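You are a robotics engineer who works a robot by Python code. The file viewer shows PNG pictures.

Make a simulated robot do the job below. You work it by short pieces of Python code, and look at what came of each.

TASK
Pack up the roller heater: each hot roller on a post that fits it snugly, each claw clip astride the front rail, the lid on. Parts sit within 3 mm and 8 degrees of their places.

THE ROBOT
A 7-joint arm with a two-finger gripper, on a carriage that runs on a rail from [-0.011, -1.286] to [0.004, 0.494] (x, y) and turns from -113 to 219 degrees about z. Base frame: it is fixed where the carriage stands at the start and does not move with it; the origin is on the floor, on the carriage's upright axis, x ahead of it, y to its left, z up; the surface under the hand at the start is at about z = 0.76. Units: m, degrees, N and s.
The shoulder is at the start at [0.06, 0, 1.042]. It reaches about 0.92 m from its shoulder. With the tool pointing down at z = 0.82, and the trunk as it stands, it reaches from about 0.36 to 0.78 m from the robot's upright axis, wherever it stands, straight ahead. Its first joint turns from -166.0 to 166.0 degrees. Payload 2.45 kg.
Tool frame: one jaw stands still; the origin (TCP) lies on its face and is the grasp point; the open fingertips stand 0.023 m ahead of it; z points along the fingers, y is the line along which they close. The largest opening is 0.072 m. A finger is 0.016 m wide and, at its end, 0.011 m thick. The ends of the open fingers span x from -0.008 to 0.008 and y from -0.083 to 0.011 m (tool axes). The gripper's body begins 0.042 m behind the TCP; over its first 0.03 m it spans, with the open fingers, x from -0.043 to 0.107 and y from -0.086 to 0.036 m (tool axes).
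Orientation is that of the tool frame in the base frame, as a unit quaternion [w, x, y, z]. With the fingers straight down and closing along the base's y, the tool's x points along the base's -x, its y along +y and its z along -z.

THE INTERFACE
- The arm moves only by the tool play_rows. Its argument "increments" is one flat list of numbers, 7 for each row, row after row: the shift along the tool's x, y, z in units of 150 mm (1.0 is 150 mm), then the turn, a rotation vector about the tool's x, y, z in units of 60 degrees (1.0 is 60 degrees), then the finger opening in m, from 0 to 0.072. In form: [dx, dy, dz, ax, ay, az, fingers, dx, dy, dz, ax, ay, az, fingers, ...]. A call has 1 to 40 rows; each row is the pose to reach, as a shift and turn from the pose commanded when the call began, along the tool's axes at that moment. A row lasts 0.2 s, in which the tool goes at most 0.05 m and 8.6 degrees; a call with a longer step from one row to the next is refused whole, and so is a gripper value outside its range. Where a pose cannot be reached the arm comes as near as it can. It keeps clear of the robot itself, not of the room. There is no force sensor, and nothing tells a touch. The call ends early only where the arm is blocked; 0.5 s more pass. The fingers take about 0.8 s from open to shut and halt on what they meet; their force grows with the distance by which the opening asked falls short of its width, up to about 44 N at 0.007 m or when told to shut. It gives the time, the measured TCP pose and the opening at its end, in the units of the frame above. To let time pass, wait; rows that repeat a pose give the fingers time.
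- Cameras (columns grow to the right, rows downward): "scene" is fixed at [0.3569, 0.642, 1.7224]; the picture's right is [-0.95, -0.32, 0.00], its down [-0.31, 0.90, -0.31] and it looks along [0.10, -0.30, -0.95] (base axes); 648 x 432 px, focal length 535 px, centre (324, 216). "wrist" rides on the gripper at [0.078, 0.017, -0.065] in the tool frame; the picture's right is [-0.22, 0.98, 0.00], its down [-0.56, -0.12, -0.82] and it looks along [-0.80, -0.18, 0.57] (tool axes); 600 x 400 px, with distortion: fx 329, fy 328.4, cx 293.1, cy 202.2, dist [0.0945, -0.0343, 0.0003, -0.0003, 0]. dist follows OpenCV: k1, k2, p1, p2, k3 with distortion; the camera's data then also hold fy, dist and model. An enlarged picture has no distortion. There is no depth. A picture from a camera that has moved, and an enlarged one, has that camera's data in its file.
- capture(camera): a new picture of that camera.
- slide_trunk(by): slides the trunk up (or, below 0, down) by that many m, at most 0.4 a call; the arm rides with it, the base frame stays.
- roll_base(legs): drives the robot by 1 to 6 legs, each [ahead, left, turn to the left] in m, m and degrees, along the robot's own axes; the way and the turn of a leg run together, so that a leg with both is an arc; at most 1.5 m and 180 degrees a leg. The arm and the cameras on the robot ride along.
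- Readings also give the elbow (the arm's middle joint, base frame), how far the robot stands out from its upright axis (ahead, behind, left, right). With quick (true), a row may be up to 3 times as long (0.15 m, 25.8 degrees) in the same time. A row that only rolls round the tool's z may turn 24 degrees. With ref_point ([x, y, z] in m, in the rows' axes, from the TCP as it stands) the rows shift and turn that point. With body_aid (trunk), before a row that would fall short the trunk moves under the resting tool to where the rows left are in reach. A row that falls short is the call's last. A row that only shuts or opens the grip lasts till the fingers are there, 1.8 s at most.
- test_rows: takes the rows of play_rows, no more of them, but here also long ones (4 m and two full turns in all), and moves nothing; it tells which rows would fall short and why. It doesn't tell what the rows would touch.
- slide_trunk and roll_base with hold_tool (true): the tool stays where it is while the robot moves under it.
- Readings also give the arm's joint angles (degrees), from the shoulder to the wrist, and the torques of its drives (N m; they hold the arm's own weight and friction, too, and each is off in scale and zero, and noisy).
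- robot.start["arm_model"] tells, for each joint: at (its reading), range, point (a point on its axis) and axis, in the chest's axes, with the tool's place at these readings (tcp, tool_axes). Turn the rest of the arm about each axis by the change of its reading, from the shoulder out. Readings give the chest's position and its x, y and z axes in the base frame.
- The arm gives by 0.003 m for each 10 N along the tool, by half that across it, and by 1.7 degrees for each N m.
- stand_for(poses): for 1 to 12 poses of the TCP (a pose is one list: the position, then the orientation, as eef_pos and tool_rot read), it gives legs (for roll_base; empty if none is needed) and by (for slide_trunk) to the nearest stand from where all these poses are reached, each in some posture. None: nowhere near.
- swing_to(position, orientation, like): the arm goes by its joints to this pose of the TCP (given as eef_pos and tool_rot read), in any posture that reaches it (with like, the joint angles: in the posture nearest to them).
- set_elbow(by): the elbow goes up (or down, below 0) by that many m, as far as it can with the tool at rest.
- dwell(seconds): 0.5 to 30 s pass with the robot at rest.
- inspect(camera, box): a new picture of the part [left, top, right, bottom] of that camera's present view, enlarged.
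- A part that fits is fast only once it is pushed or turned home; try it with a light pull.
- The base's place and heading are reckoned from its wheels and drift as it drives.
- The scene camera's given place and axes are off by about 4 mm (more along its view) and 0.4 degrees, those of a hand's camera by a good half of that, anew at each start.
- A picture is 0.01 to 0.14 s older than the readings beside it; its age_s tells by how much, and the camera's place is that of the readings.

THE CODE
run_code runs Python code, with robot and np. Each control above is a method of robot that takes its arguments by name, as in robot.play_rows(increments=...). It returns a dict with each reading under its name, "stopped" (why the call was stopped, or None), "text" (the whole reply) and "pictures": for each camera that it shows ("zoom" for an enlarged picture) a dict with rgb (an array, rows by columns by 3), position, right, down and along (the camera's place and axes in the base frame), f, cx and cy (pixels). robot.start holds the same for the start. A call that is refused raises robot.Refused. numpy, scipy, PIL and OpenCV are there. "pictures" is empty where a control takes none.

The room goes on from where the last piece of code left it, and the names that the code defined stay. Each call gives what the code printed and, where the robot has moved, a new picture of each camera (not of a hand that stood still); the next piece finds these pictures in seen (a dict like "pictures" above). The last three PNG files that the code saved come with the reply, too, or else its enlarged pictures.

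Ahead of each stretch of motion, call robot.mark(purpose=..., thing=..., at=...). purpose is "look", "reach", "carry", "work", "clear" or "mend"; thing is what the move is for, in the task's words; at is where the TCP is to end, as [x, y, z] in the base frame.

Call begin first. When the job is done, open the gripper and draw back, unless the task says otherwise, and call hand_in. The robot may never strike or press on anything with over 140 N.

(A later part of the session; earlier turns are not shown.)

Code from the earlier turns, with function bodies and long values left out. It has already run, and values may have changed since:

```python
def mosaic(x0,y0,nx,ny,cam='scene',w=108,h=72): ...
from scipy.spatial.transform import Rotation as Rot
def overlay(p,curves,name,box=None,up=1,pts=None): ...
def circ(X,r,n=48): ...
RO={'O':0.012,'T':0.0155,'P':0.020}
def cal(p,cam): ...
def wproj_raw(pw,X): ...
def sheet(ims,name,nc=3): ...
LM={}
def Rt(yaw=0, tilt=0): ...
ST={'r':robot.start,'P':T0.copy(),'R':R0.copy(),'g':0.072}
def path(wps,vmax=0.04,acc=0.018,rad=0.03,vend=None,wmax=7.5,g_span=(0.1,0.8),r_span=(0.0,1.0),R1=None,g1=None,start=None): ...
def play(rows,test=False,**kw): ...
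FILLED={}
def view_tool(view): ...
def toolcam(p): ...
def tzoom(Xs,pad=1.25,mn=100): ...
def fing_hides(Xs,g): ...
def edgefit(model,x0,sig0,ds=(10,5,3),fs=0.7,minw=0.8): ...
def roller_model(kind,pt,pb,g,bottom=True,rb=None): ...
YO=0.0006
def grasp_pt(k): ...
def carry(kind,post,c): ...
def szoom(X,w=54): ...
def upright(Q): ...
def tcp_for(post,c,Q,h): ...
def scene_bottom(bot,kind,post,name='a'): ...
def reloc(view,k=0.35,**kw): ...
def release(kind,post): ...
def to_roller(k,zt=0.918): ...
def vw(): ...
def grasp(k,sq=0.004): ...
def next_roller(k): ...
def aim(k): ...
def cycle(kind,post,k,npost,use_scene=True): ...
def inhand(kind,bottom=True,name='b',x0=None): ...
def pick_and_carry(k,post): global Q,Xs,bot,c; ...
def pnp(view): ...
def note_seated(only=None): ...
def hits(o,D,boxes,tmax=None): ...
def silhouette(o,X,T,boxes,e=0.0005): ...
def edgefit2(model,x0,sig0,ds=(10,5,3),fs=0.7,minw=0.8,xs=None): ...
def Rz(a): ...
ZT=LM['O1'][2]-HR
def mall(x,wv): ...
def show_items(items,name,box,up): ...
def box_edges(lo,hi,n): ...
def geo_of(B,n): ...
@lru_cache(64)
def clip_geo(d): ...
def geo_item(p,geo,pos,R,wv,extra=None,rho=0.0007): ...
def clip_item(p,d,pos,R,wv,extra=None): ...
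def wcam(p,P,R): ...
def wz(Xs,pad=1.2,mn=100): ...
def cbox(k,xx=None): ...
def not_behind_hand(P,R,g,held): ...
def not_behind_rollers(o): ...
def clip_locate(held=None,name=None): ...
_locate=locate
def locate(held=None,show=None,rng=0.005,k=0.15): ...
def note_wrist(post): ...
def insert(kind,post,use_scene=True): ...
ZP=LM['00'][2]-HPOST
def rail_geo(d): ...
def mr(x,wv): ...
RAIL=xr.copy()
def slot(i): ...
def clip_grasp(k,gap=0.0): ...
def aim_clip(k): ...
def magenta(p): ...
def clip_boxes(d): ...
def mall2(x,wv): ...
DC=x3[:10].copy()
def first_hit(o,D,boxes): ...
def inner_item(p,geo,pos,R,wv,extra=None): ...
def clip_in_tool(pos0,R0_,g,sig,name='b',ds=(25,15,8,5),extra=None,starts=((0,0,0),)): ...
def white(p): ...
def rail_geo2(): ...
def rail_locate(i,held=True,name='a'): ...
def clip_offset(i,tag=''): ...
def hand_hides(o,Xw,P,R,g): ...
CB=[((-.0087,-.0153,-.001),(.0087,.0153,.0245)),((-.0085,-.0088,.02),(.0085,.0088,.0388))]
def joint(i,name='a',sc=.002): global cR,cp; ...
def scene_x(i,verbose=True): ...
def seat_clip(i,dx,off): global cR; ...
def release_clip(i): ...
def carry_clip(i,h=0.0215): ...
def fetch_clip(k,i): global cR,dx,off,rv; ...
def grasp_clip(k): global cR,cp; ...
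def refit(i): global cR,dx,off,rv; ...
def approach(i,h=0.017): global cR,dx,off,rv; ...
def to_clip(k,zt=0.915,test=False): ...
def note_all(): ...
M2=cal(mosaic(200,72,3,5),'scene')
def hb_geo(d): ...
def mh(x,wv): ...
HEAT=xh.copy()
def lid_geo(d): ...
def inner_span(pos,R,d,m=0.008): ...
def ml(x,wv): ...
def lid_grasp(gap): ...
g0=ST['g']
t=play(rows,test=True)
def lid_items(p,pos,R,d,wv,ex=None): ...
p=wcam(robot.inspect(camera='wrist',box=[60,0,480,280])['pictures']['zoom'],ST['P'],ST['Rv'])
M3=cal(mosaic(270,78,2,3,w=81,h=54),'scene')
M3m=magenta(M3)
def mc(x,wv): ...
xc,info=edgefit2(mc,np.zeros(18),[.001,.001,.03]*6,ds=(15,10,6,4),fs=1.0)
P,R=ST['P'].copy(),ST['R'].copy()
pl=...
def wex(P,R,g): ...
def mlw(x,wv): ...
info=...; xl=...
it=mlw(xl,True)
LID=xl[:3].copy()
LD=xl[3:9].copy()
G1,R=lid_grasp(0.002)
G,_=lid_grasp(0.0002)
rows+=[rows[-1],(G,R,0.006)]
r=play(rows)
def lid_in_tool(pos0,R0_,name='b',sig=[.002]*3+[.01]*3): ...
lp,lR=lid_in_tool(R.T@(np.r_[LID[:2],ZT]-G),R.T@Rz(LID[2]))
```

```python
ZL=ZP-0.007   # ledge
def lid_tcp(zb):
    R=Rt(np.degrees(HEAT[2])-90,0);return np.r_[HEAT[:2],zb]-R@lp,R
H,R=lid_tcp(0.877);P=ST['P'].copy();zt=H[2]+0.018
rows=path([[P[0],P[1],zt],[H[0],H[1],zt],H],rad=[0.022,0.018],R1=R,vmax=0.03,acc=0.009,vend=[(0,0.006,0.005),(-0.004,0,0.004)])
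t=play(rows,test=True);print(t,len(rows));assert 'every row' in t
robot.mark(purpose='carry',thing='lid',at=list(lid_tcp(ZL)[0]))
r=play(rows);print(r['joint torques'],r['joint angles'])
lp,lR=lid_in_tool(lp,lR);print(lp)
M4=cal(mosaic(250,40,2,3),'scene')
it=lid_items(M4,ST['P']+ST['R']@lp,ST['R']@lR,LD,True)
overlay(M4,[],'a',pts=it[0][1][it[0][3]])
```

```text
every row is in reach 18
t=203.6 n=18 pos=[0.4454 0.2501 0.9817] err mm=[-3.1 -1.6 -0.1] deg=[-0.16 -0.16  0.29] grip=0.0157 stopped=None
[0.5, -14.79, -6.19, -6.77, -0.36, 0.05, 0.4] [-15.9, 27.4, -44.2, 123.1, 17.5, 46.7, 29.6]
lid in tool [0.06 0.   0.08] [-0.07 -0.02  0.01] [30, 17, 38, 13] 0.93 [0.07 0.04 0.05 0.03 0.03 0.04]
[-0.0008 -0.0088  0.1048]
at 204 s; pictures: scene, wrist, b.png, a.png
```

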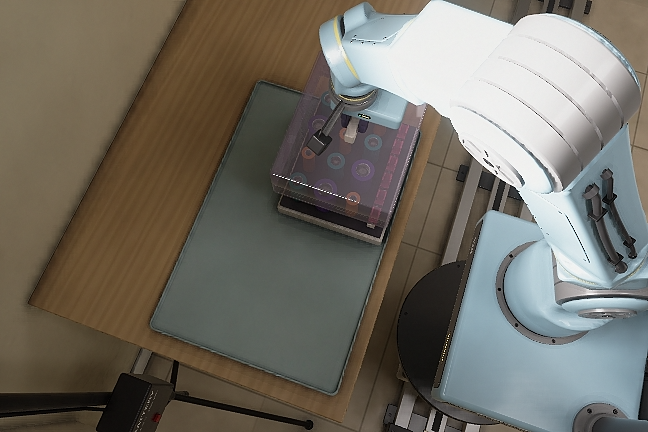

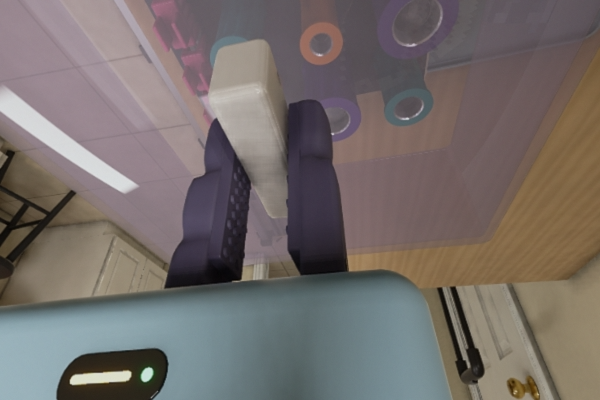

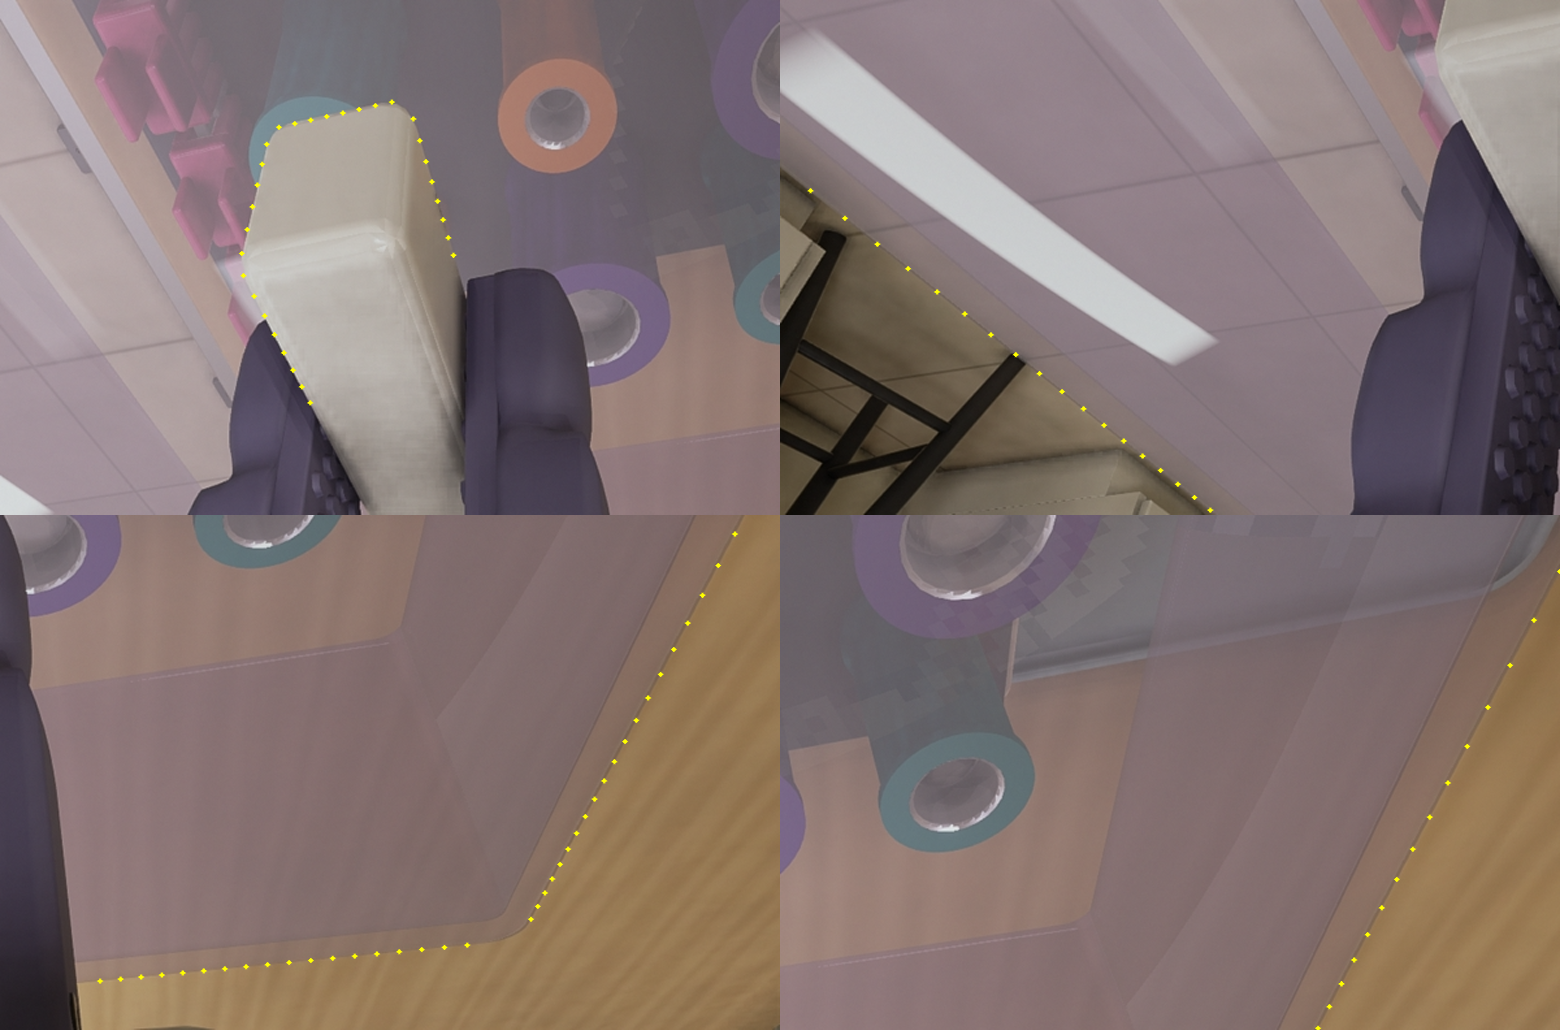

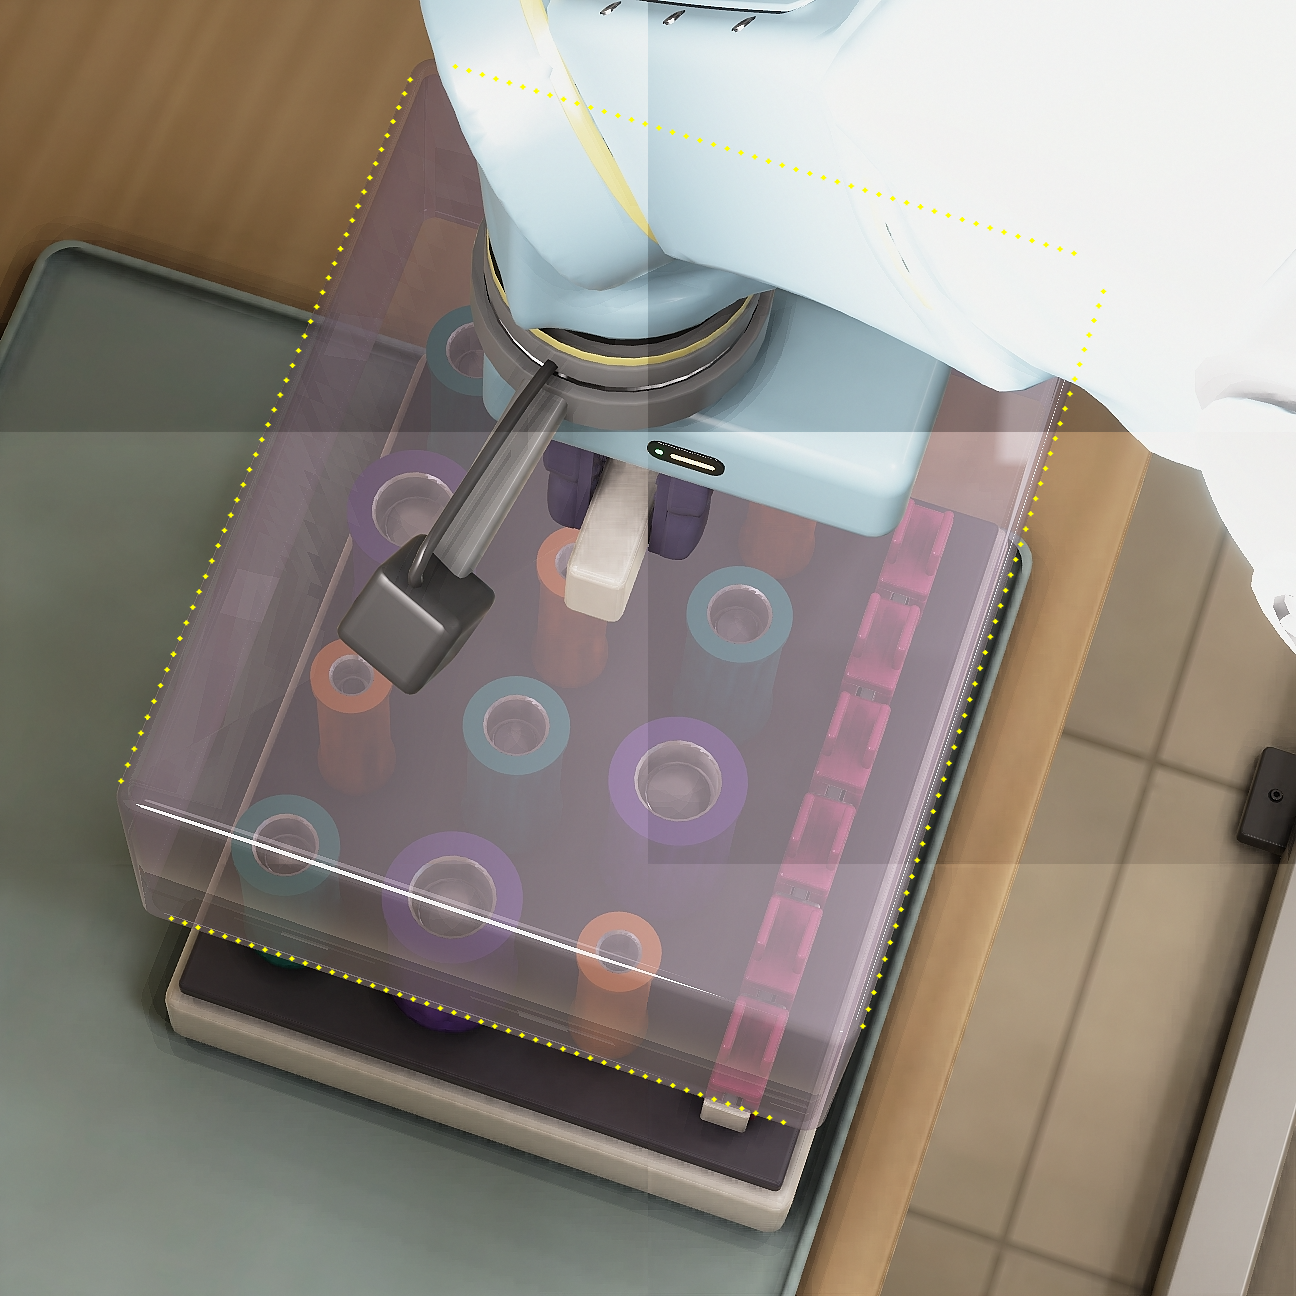

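```python
def lid_pose(name='a',held=True):
    P,R=ST['P'].copy(),ST['R'].copy();Ms=cal(mosaic(250,40,2,3),'scene');pw=wcam({},P,R);rp={}
    for post,kind in FILLED.items():
        k=kind+post;uv,dep=wproj_raw(pw,circ(LM[k],RO[kind],16))
        if dep.min()<0.04 or uv[:,0].min()<0 or uv[:,0].max()>600 or uv[:,1].max()>262 or (uv[:,1]>3).mean()<0.55: continue
        rp[k]=wz(circ(LM[k],RO[kind]),1.3)
    g1,g2=lid_geo(LD);th=np.linspace(0,2*np.pi,60,endpoint=False);e=np.stack([np.cos(th),np.sin(th),0*th],1);tn=np.stack([-np.sin(th),np.cos(th),0*th],1)
    hb=[((-.0095,-.032,LD[2]-.001),(.0095,.032,LD[2]+LD[5]+.002))]
    def m(x,wv):
        Pn=P+x[:3];Rn=Rot.from_rotvec(x[3:]).as_matrix()@R;pos=Pn+Rn@lp;Rl=Rn@lR;sp=inner_span(pos,Rl,LD)
        loc=lambda X:(X-pos)@Rl
        free=lambda X:sp(X)&(((loc(X)[:,0]>0.095)&(loc(X)[:,1]>-0.09))|((loc(X)[:,0]<-0.095)&(loc(X)[:,1]>-0.03))|(loc(X)[:,1]>0.115))
        out=[geo_item(Ms,g1,pos,Rl,wv,lambda X:free(X)&(loc(X)[:,2]>0.04),rho=0.004),geo_item(Ms,g1,pos,Rl,wv,lambda X:free(X)&(loc(X)[:,2]<0.04),rho=0.0005),geo_item(Ms,g2,pos,Rl,wv,lambda X:loc(X)[:,1]>0.018,rho=0.002)]
        for k,p in rp.items():
            q=wcam(p,Pn,Rn);X=LM[k]+RO[k[0]]*e;vis=None
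            if wv: vis=~fing_hides((X-Pn)@Rn,LD[3])&~hits(Rl.T@(q['position']-pos),(X-q['position'])@Rl,hb)
            out.append((q,X,tn,vis))
        return out
    x,info=edgefit2(m,np.zeros(6),[.002]*3+[.005]*3,ds=(25,18,12,8,5),fs=1.5,minw=0.35)
    it=m(x,True);print('fit',(x[:3]*1e3).round(2),np.degrees(x[3:]).round(2),list(rp),info['n'],round(info['inl'],2),(info['sd']*[1e3,1e3,1e3,57,57,57]).round(2))
    if name:
        overlay(Ms,[],name,pts=np.vstack([a[1][a[3]] for a in it[:3]]))
        if rp: sheet([overlay(a[0],[],None,pts=a[1][a[3]] if a[3].any() else None) for a in it[3:]],'b',3)
    ST['P']=P+x[:3];ST['Rv']=Rot.from_rotvec(x[3:]).as_matrix()@R
    pos=ST['P']+ST['Rv']@lp;Rl=ST['Rv']@lR;off=pos-np.r_[HEAT[:2],ZP];rv=Rot.from_matrix(Rl@Rz(HEAT[2]).T).as_rotvec()
    print('lid rim - plate centre mm',(off*1e3).round(2),'deg',np.degrees(rv).round(2));return off,rv
off,rv=lid_pose()
```

```text
fit [ 0.18 -0.04  0.6 ] [-0.08 -0.07  0.1 ] ['O20', 'T21', 'P10', 'O11', 'T00', 'P01'] [73, 46, 24, 0, 0, 29, 60, 60, 41] 0.95 [0.03 0.04 0.09 0.03 0.02 0.01]
lid rim - plate centre mm [ 0.42 -0.17 71.69] deg [-0.12 -0.06  0.12]
at 204 s; pictures: a.png, b.png
```

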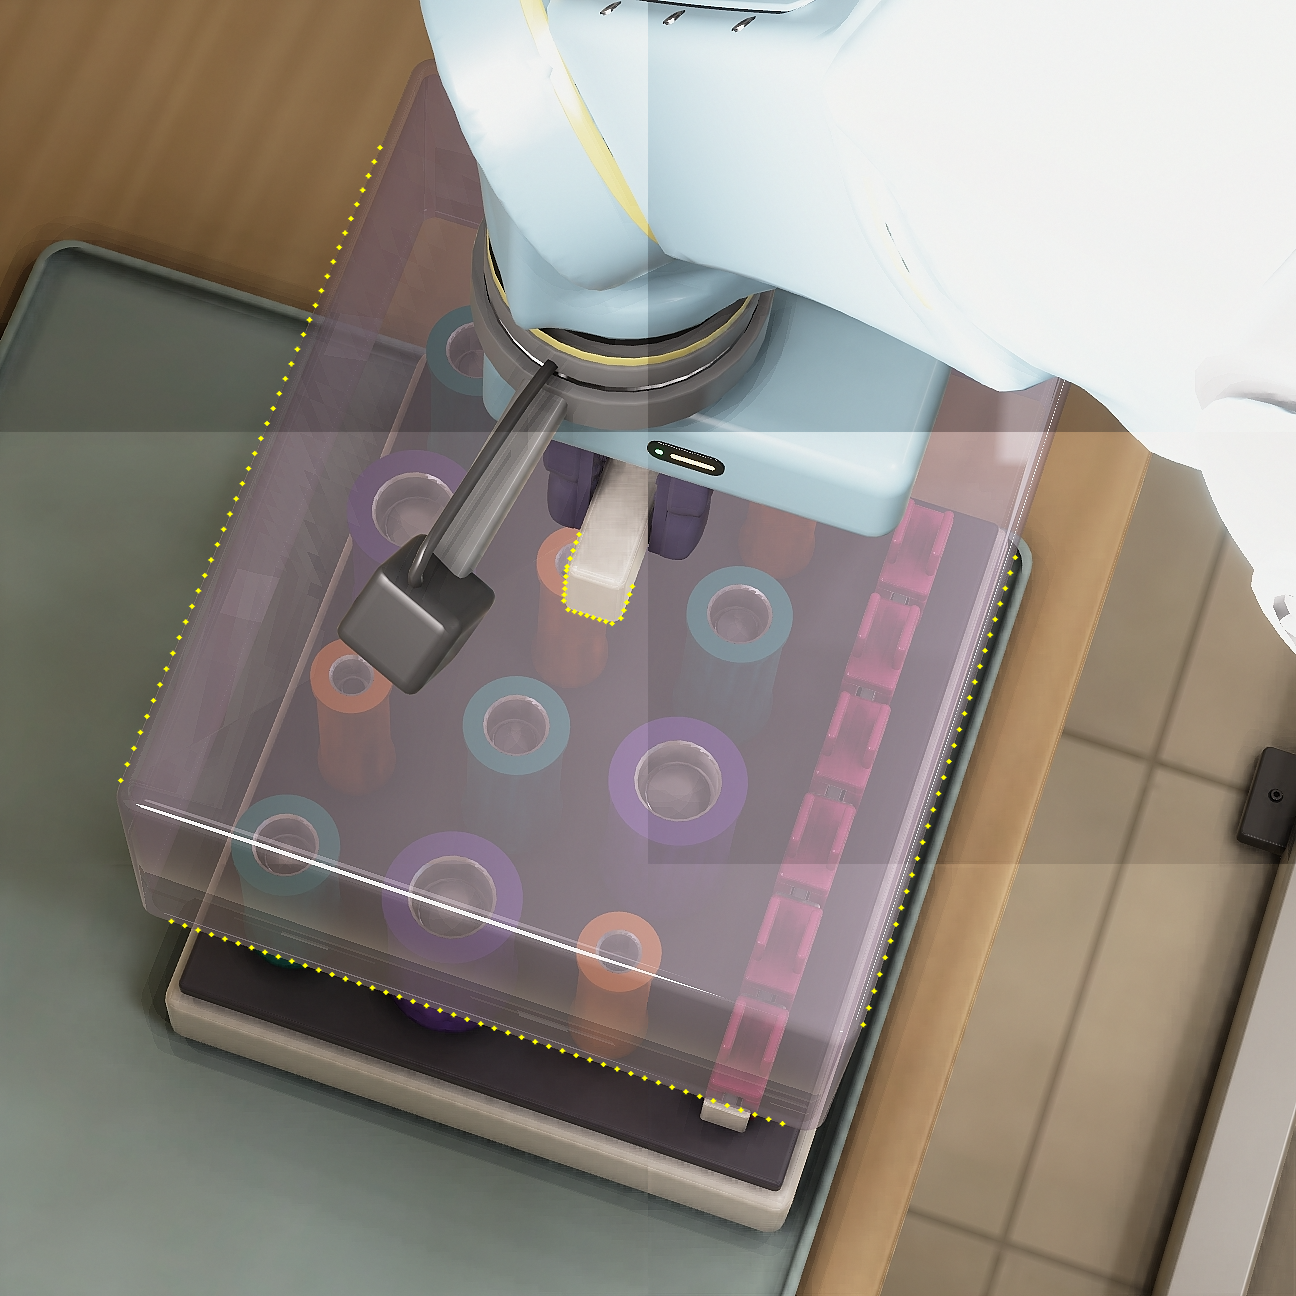

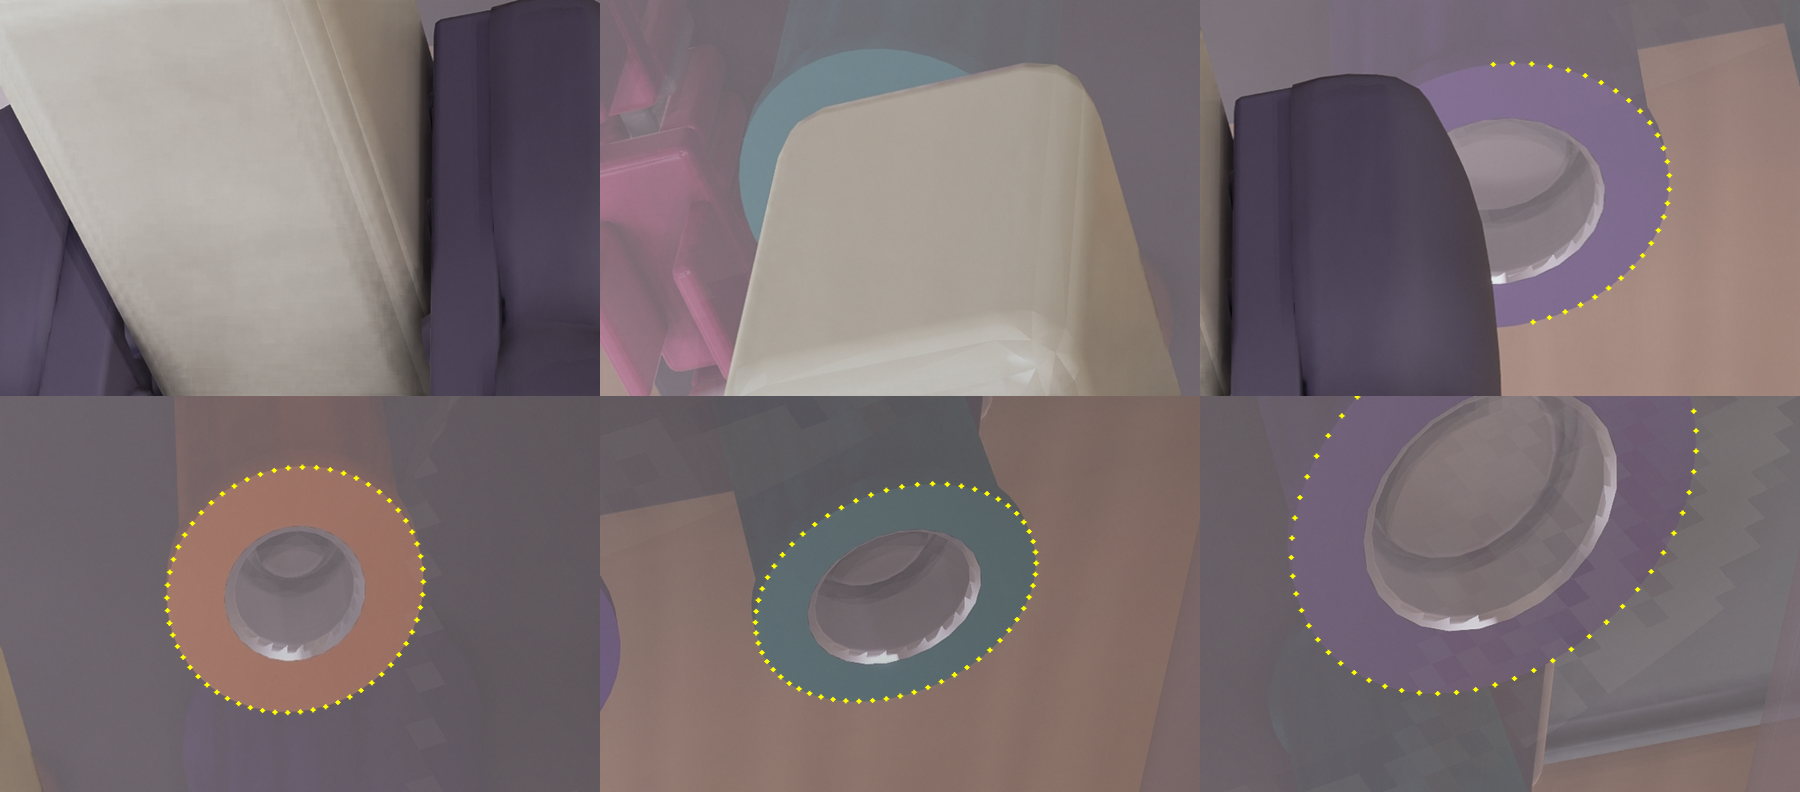

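```python
P=ST['P']-[off[0],off[1],off[2]-0.0035]
r=play(path([P],vmax=0.016,acc=0.006,vend=[(-0.004,0,0.003)]));print(r['joint torques'])
off,rv=lid_pose()
```

```text
t=205.5 n=8 pos=[0.4441 0.2515 0.9141] err mm=[-4.1 -0.4 -0.1] deg=[-0.16 -0.16  0.29] grip=0.0157 stopped=None
[0.76, -16.83, -6.03, -4.92, -0.29, 0.06, 0.43]
fit [0.01 1.71 0.28] [ 0.02 -0.1   0.1 ] ['O20', 'T21', 'P22', 'P10', 'O11', 'T00', 'P01'] [73, 46, 24, 4, 9, 28, 28, 25, 60, 60] 0.97 [0.03 0.04 0.04 0.03 0.03 0.01]
lid rim - plate centre mm [0.07 1.89 3.77] deg [-0.02 -0.09  0.12]
at 206 s; pictures: scene, wrist, a.png, b.png
```

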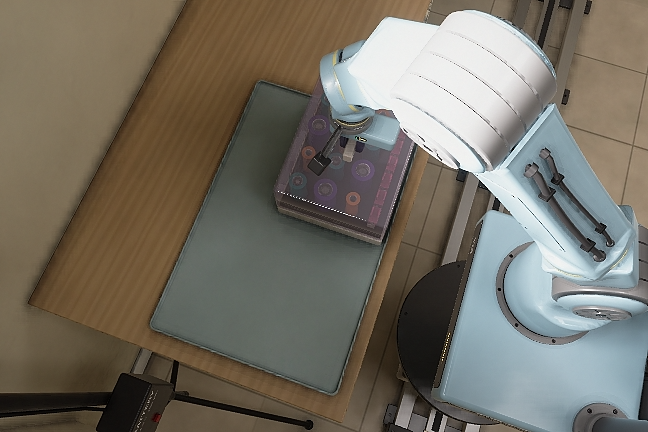

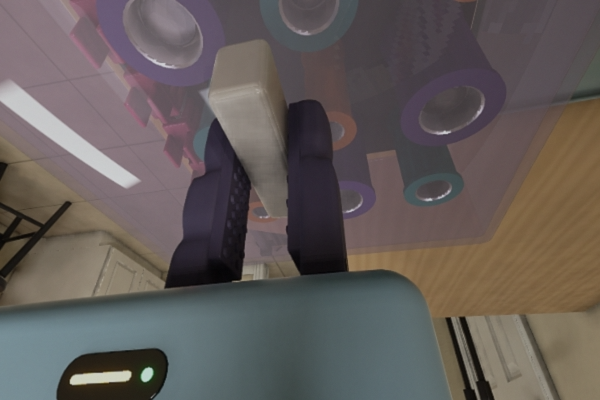

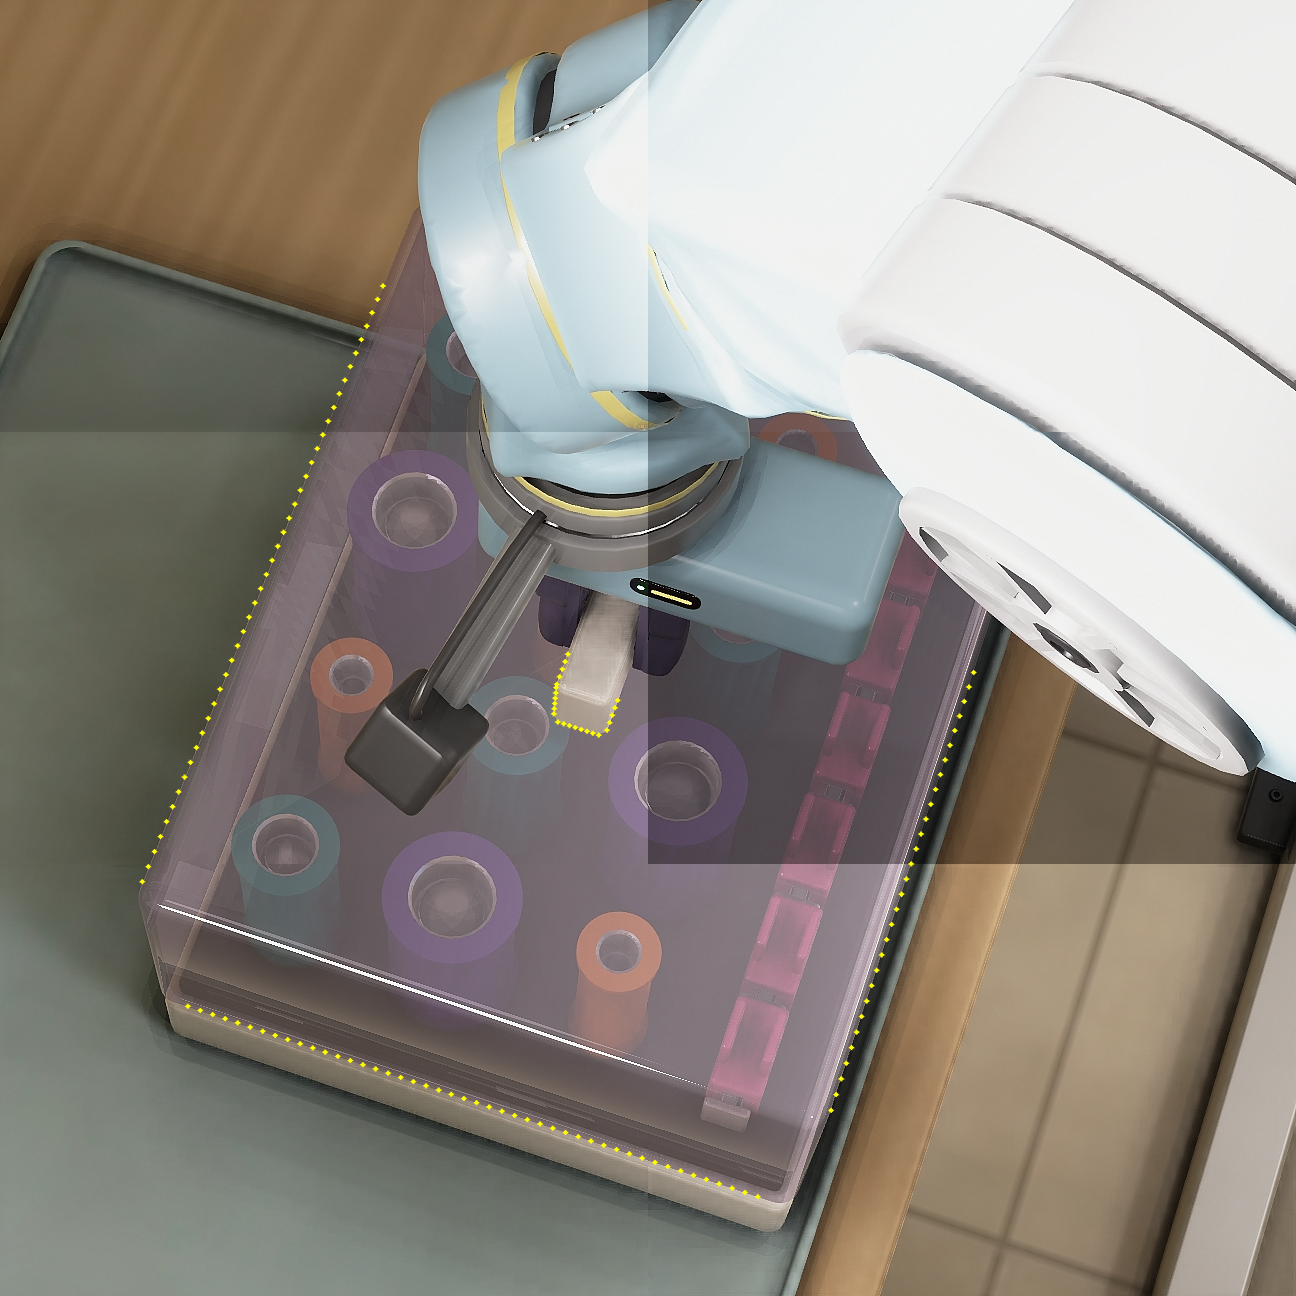

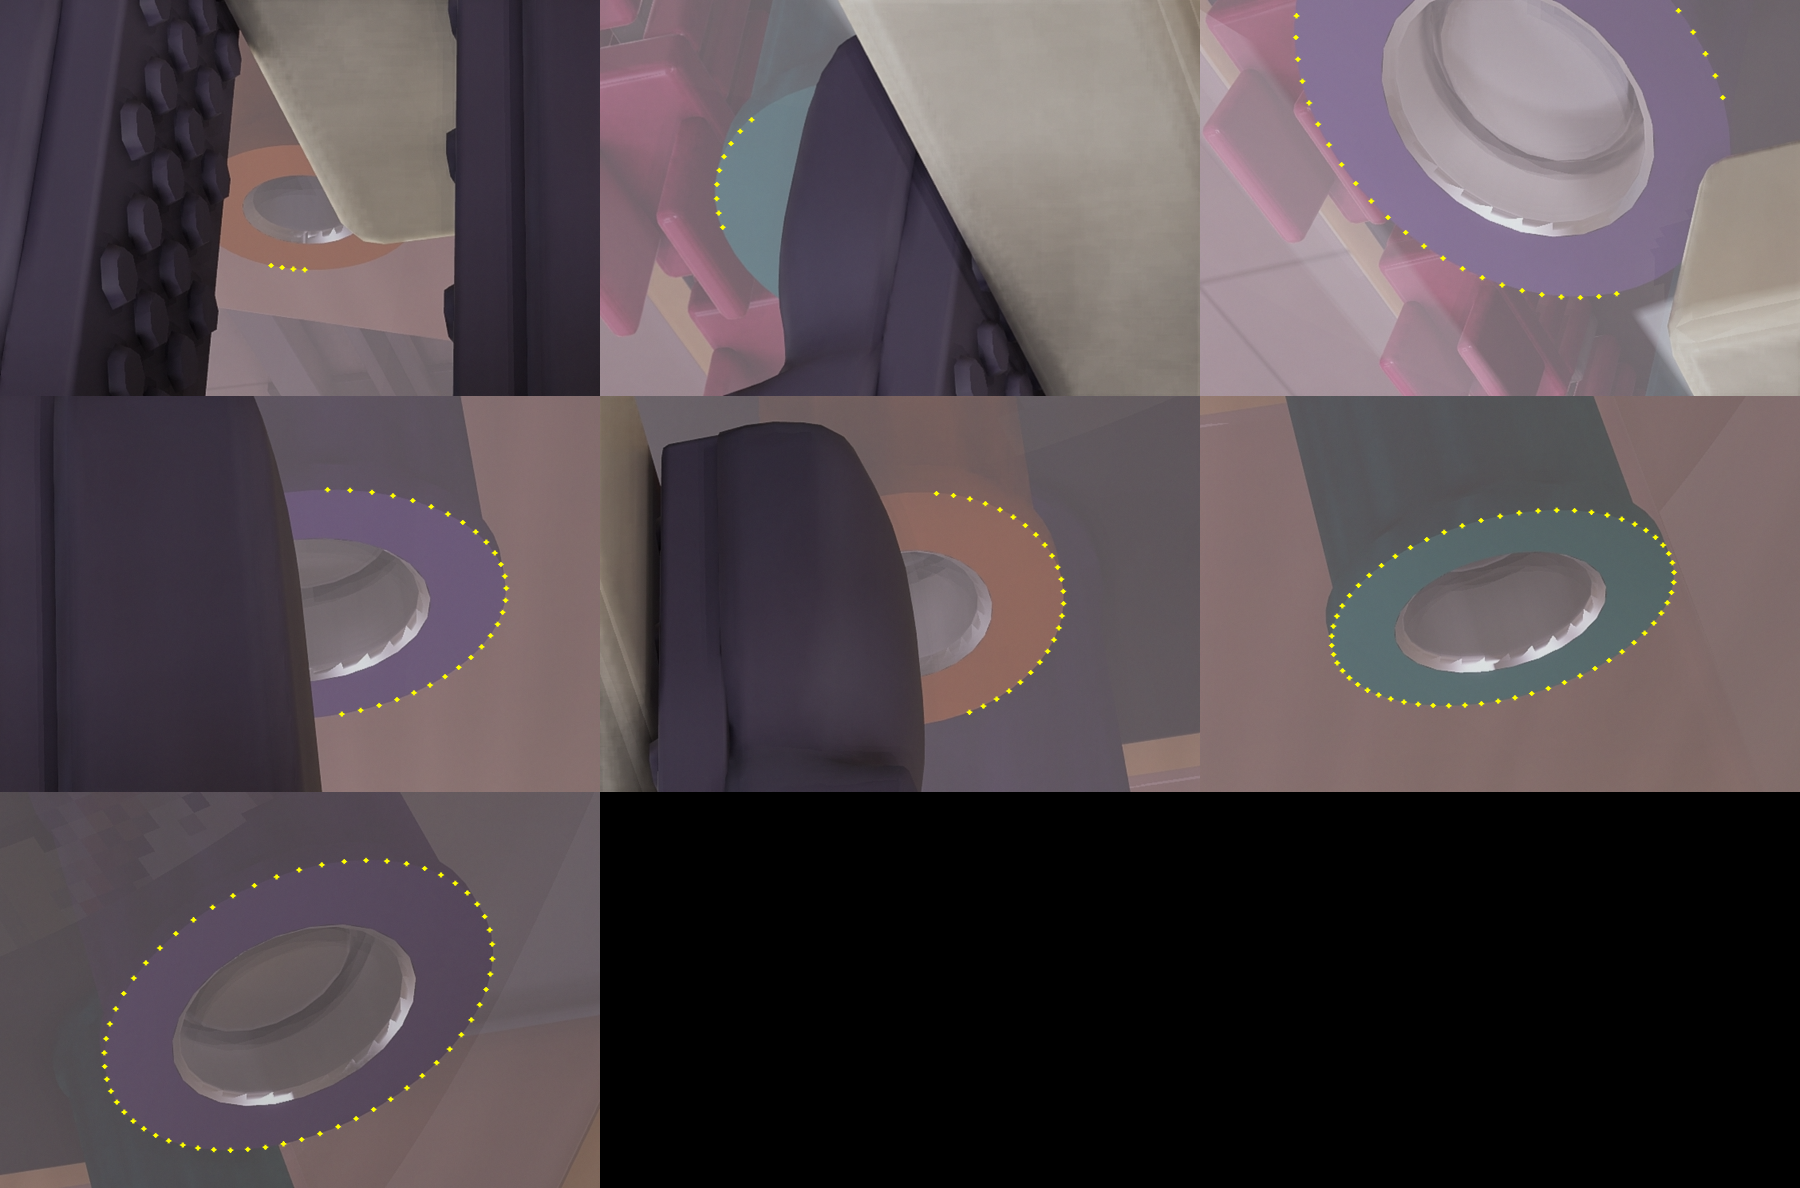

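```python
P=ST['P']-[off[0],off[1]*0.9,off[2]-0.0015]
r=play(path([P],vmax=0.005,acc=0.004));print(r['joint torques'])
off,rv=lid_pose(None)
if abs(off[0])<0.0008 and abs(off[1])<0.0008:
    P=ST['P']-[off[0]*0.8,off[1]*0.8,off[2]+0.008]
    r=play(path([P],vmax=0.003,acc=0.002));print(r['joint torques'])
    lp0=lp.copy();lp,lR=lid_in_tool(lp,lR,None)
    off,rv=lid_pose()
```

```text
t=206.1 n=2 pos=[0.444  0.2497 0.9135] err mm=[-4.2 -2.2  1.3] deg=[-0.16 -0.16  0.13] grip=0.0157 stopped=None
[0.85, -16.87, -5.22, -4.98, -0.26, -0.02, 0.37]
fit [-0.71 -0.24 -0.08] [ 0.09 -0.11  0.06] ['O20', 'T21', 'P22', 'P10', 'O11', 'T00', 'P01'] [73, 46, 24, 5, 9, 28, 29, 27, 60, 60] 0.95 [0.03 0.04 0.04 0.03 0.03 0.01]
lid rim - plate centre mm [-0.7   0.07  1.42] deg [ 0.05 -0.09  0.08]
t=207.5 n=5 pos=[0.4445 0.2499 0.9036] err mm=[-3.5 -1.7  0.9] deg=[-0.16  0.    0.13] grip=0.0157 stopped=None
[1.05, -17.62, -5.94, -4.38, -0.03, -0.19, 0.34]
lid in tool [-0.08  0.02 -0.1 ] [ 0.05  0.04 -0.04] [30, 17, 38, 13] 0.97 [0.05 0.03 0.04 0.03 0.03 0.04]
fit [-0.04 -0.77 -0.02] [0.09 0.02 0.04] ['O20', 'T21', 'P22', 'P10', 'O11', 'T12', 'T00', 'P01'] [73, 46, 24, 19, 11, 31, 29, 26, 27, 60, 60] 0.91 [0.02 0.03 0.04 0.02 0.02 0.01]
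lid rim - plate centre mm [-0.46 -0.76 -7.9 ] deg [0.09 0.08 0.11]
at 208 s; pictures: scene, wrist, a.png, b.png
```

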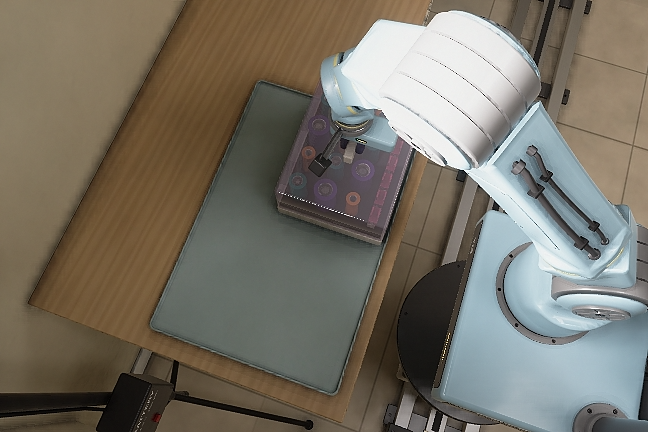

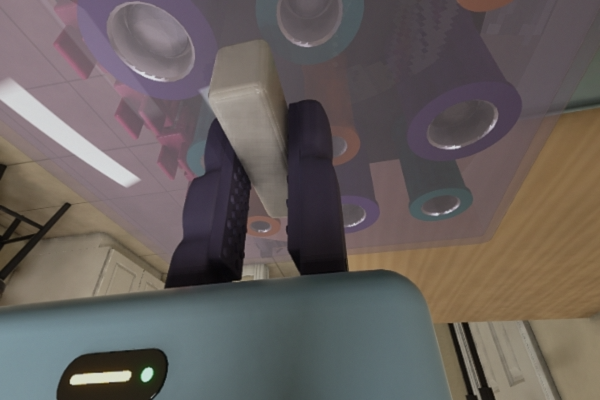

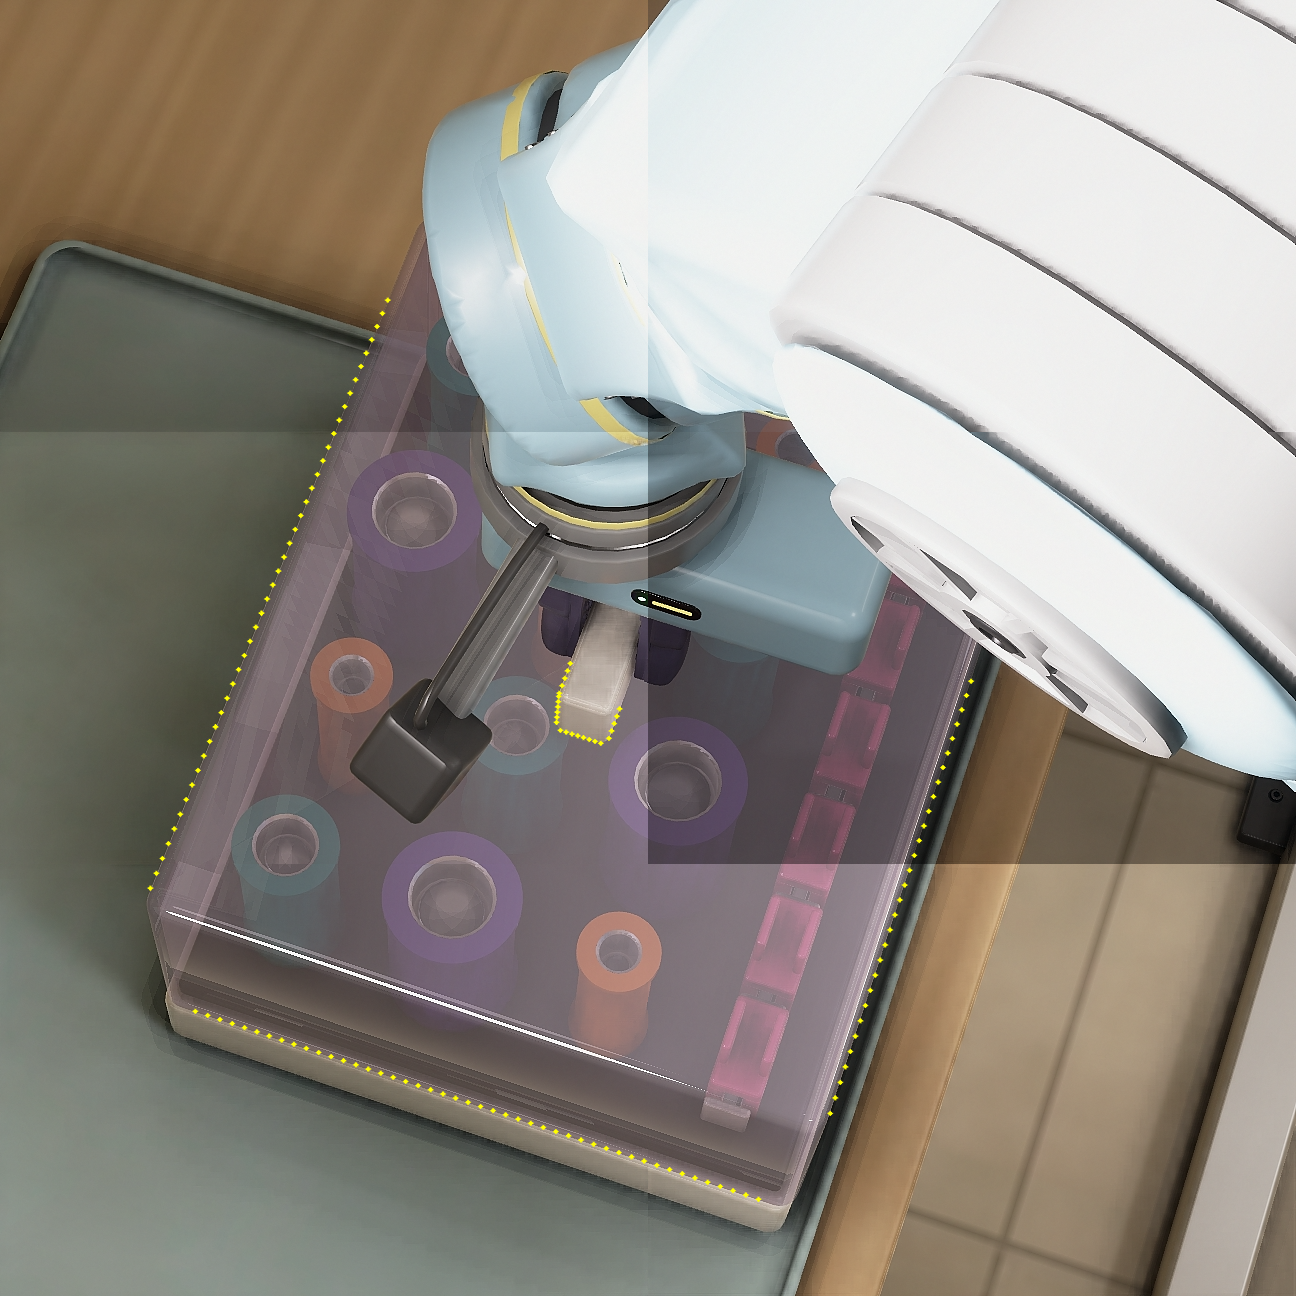

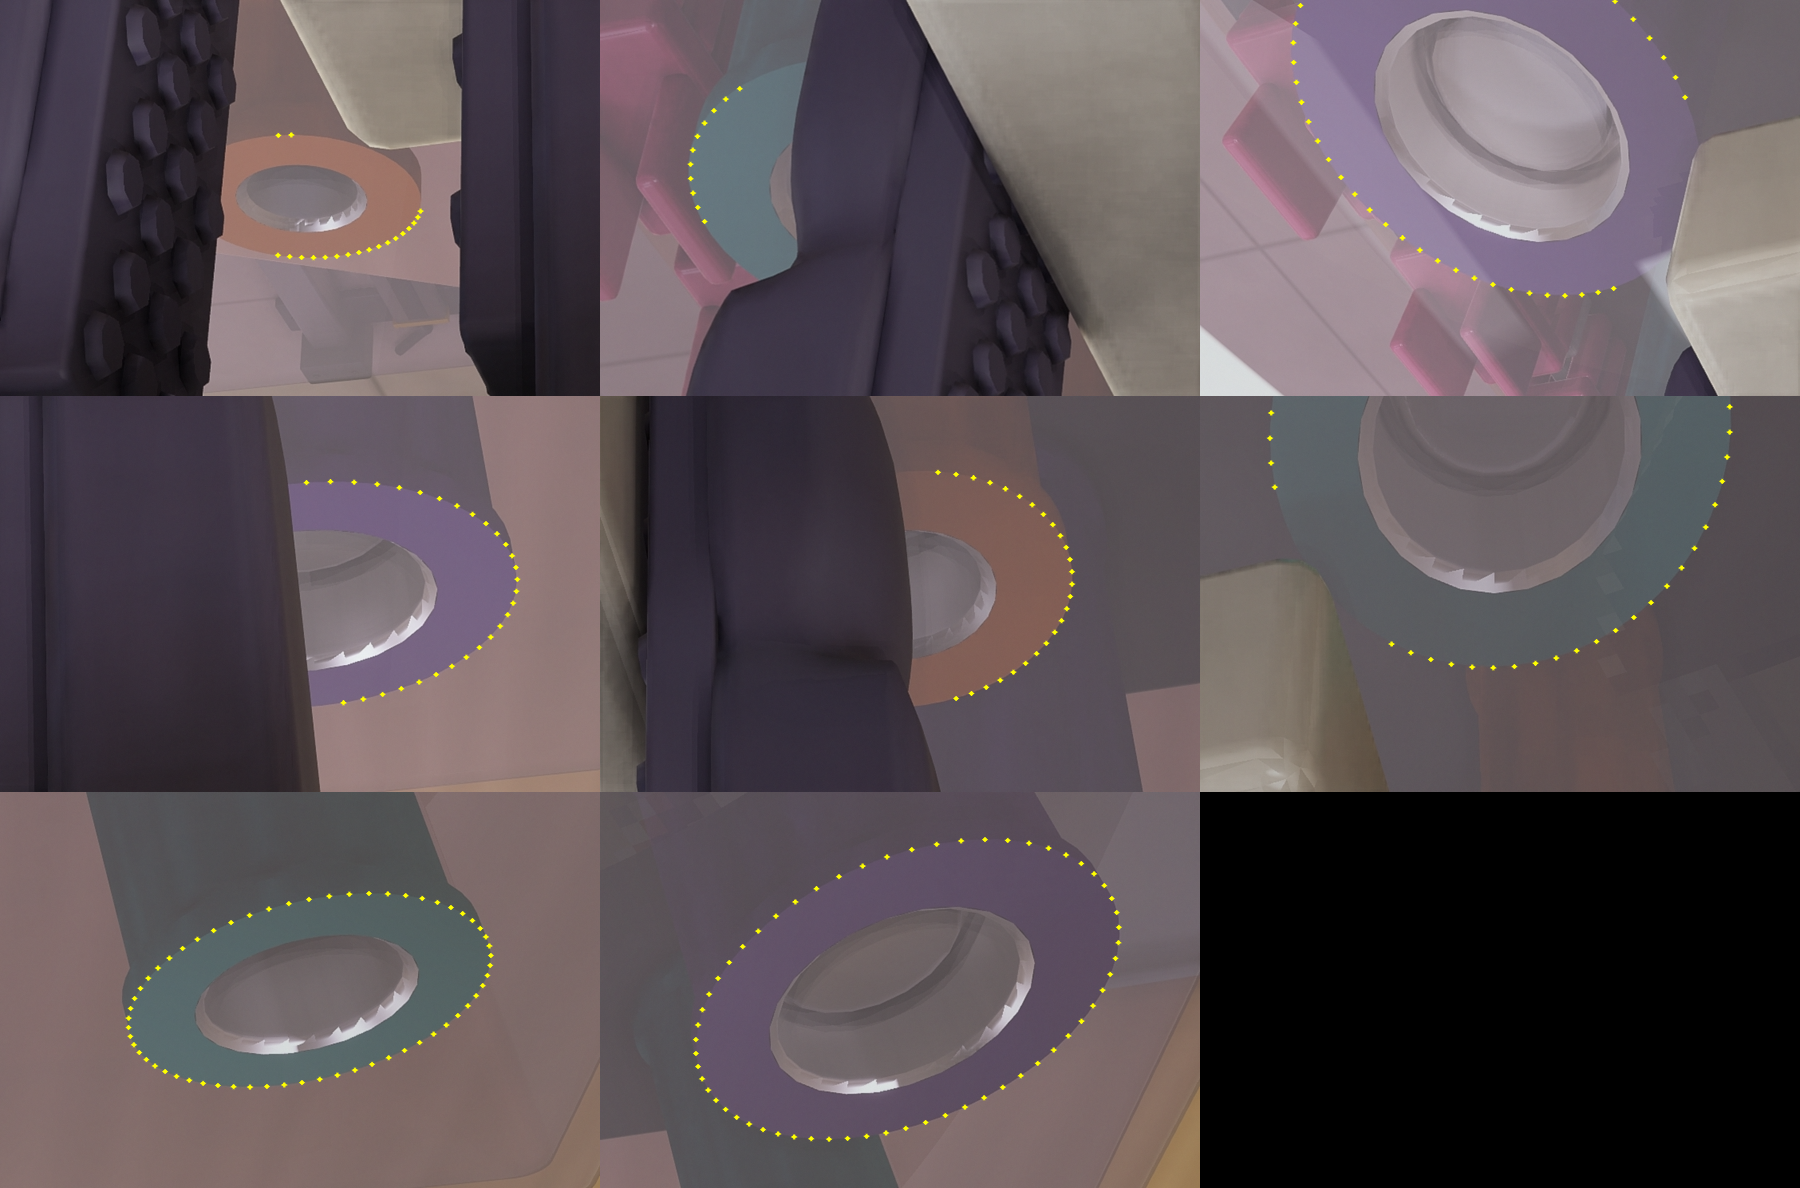

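```python
Pb=ST['P'].copy()
robot.mark(purpose='work',thing='lid',at=list(Pb-[0,0,0.001]))
r=play(path([Pb-[0,0,0.006]],vmax=0.0025,acc=0.002));print(r['joint torques'])
Pcmd=ST['P'].copy();ST['P']=Pb-[0,0,0.0005]
lp,lR=lid_in_tool(lp,lR,None)
off,rv=lid_pose()
print('moved mm',(ST['P']-Pb)*1e3)
```

```text
t=208.4 n=4 pos=[0.4448 0.25   0.9035] err mm=[-3.2 -0.8  6.8] deg=[-0.16  0.    0.13] grip=0.0157 stopped=None
[0.47, -10.44, -5.03, -2.23, -0.33, -0.15, 0.38]
lid in tool [ 0.   -0.01 -0.02] [-0.    0.   -0.04] [30, 17, 38, 13] 0.96 [0.05 0.03 0.04 0.03 0.04 0.04]
fit [0.41 0.24 0.48] [0.08 0.02 0.02] ['O20', 'T21', 'P22', 'P10', 'O11', 'T00', 'P01'] [73, 46, 24, 18, 11, 31, 28, 25, 60, 60] 0.94 [0.02 0.03 0.04 0.02 0.02 0.01]
lid rim - plate centre mm [-0.05 -0.55 -7.9 ] deg [0.08 0.07 0.12]
moved mm [ 0.4065  0.2397 -0.0159]
at 208 s; pictures: scene, wrist, a.png, b.png
```

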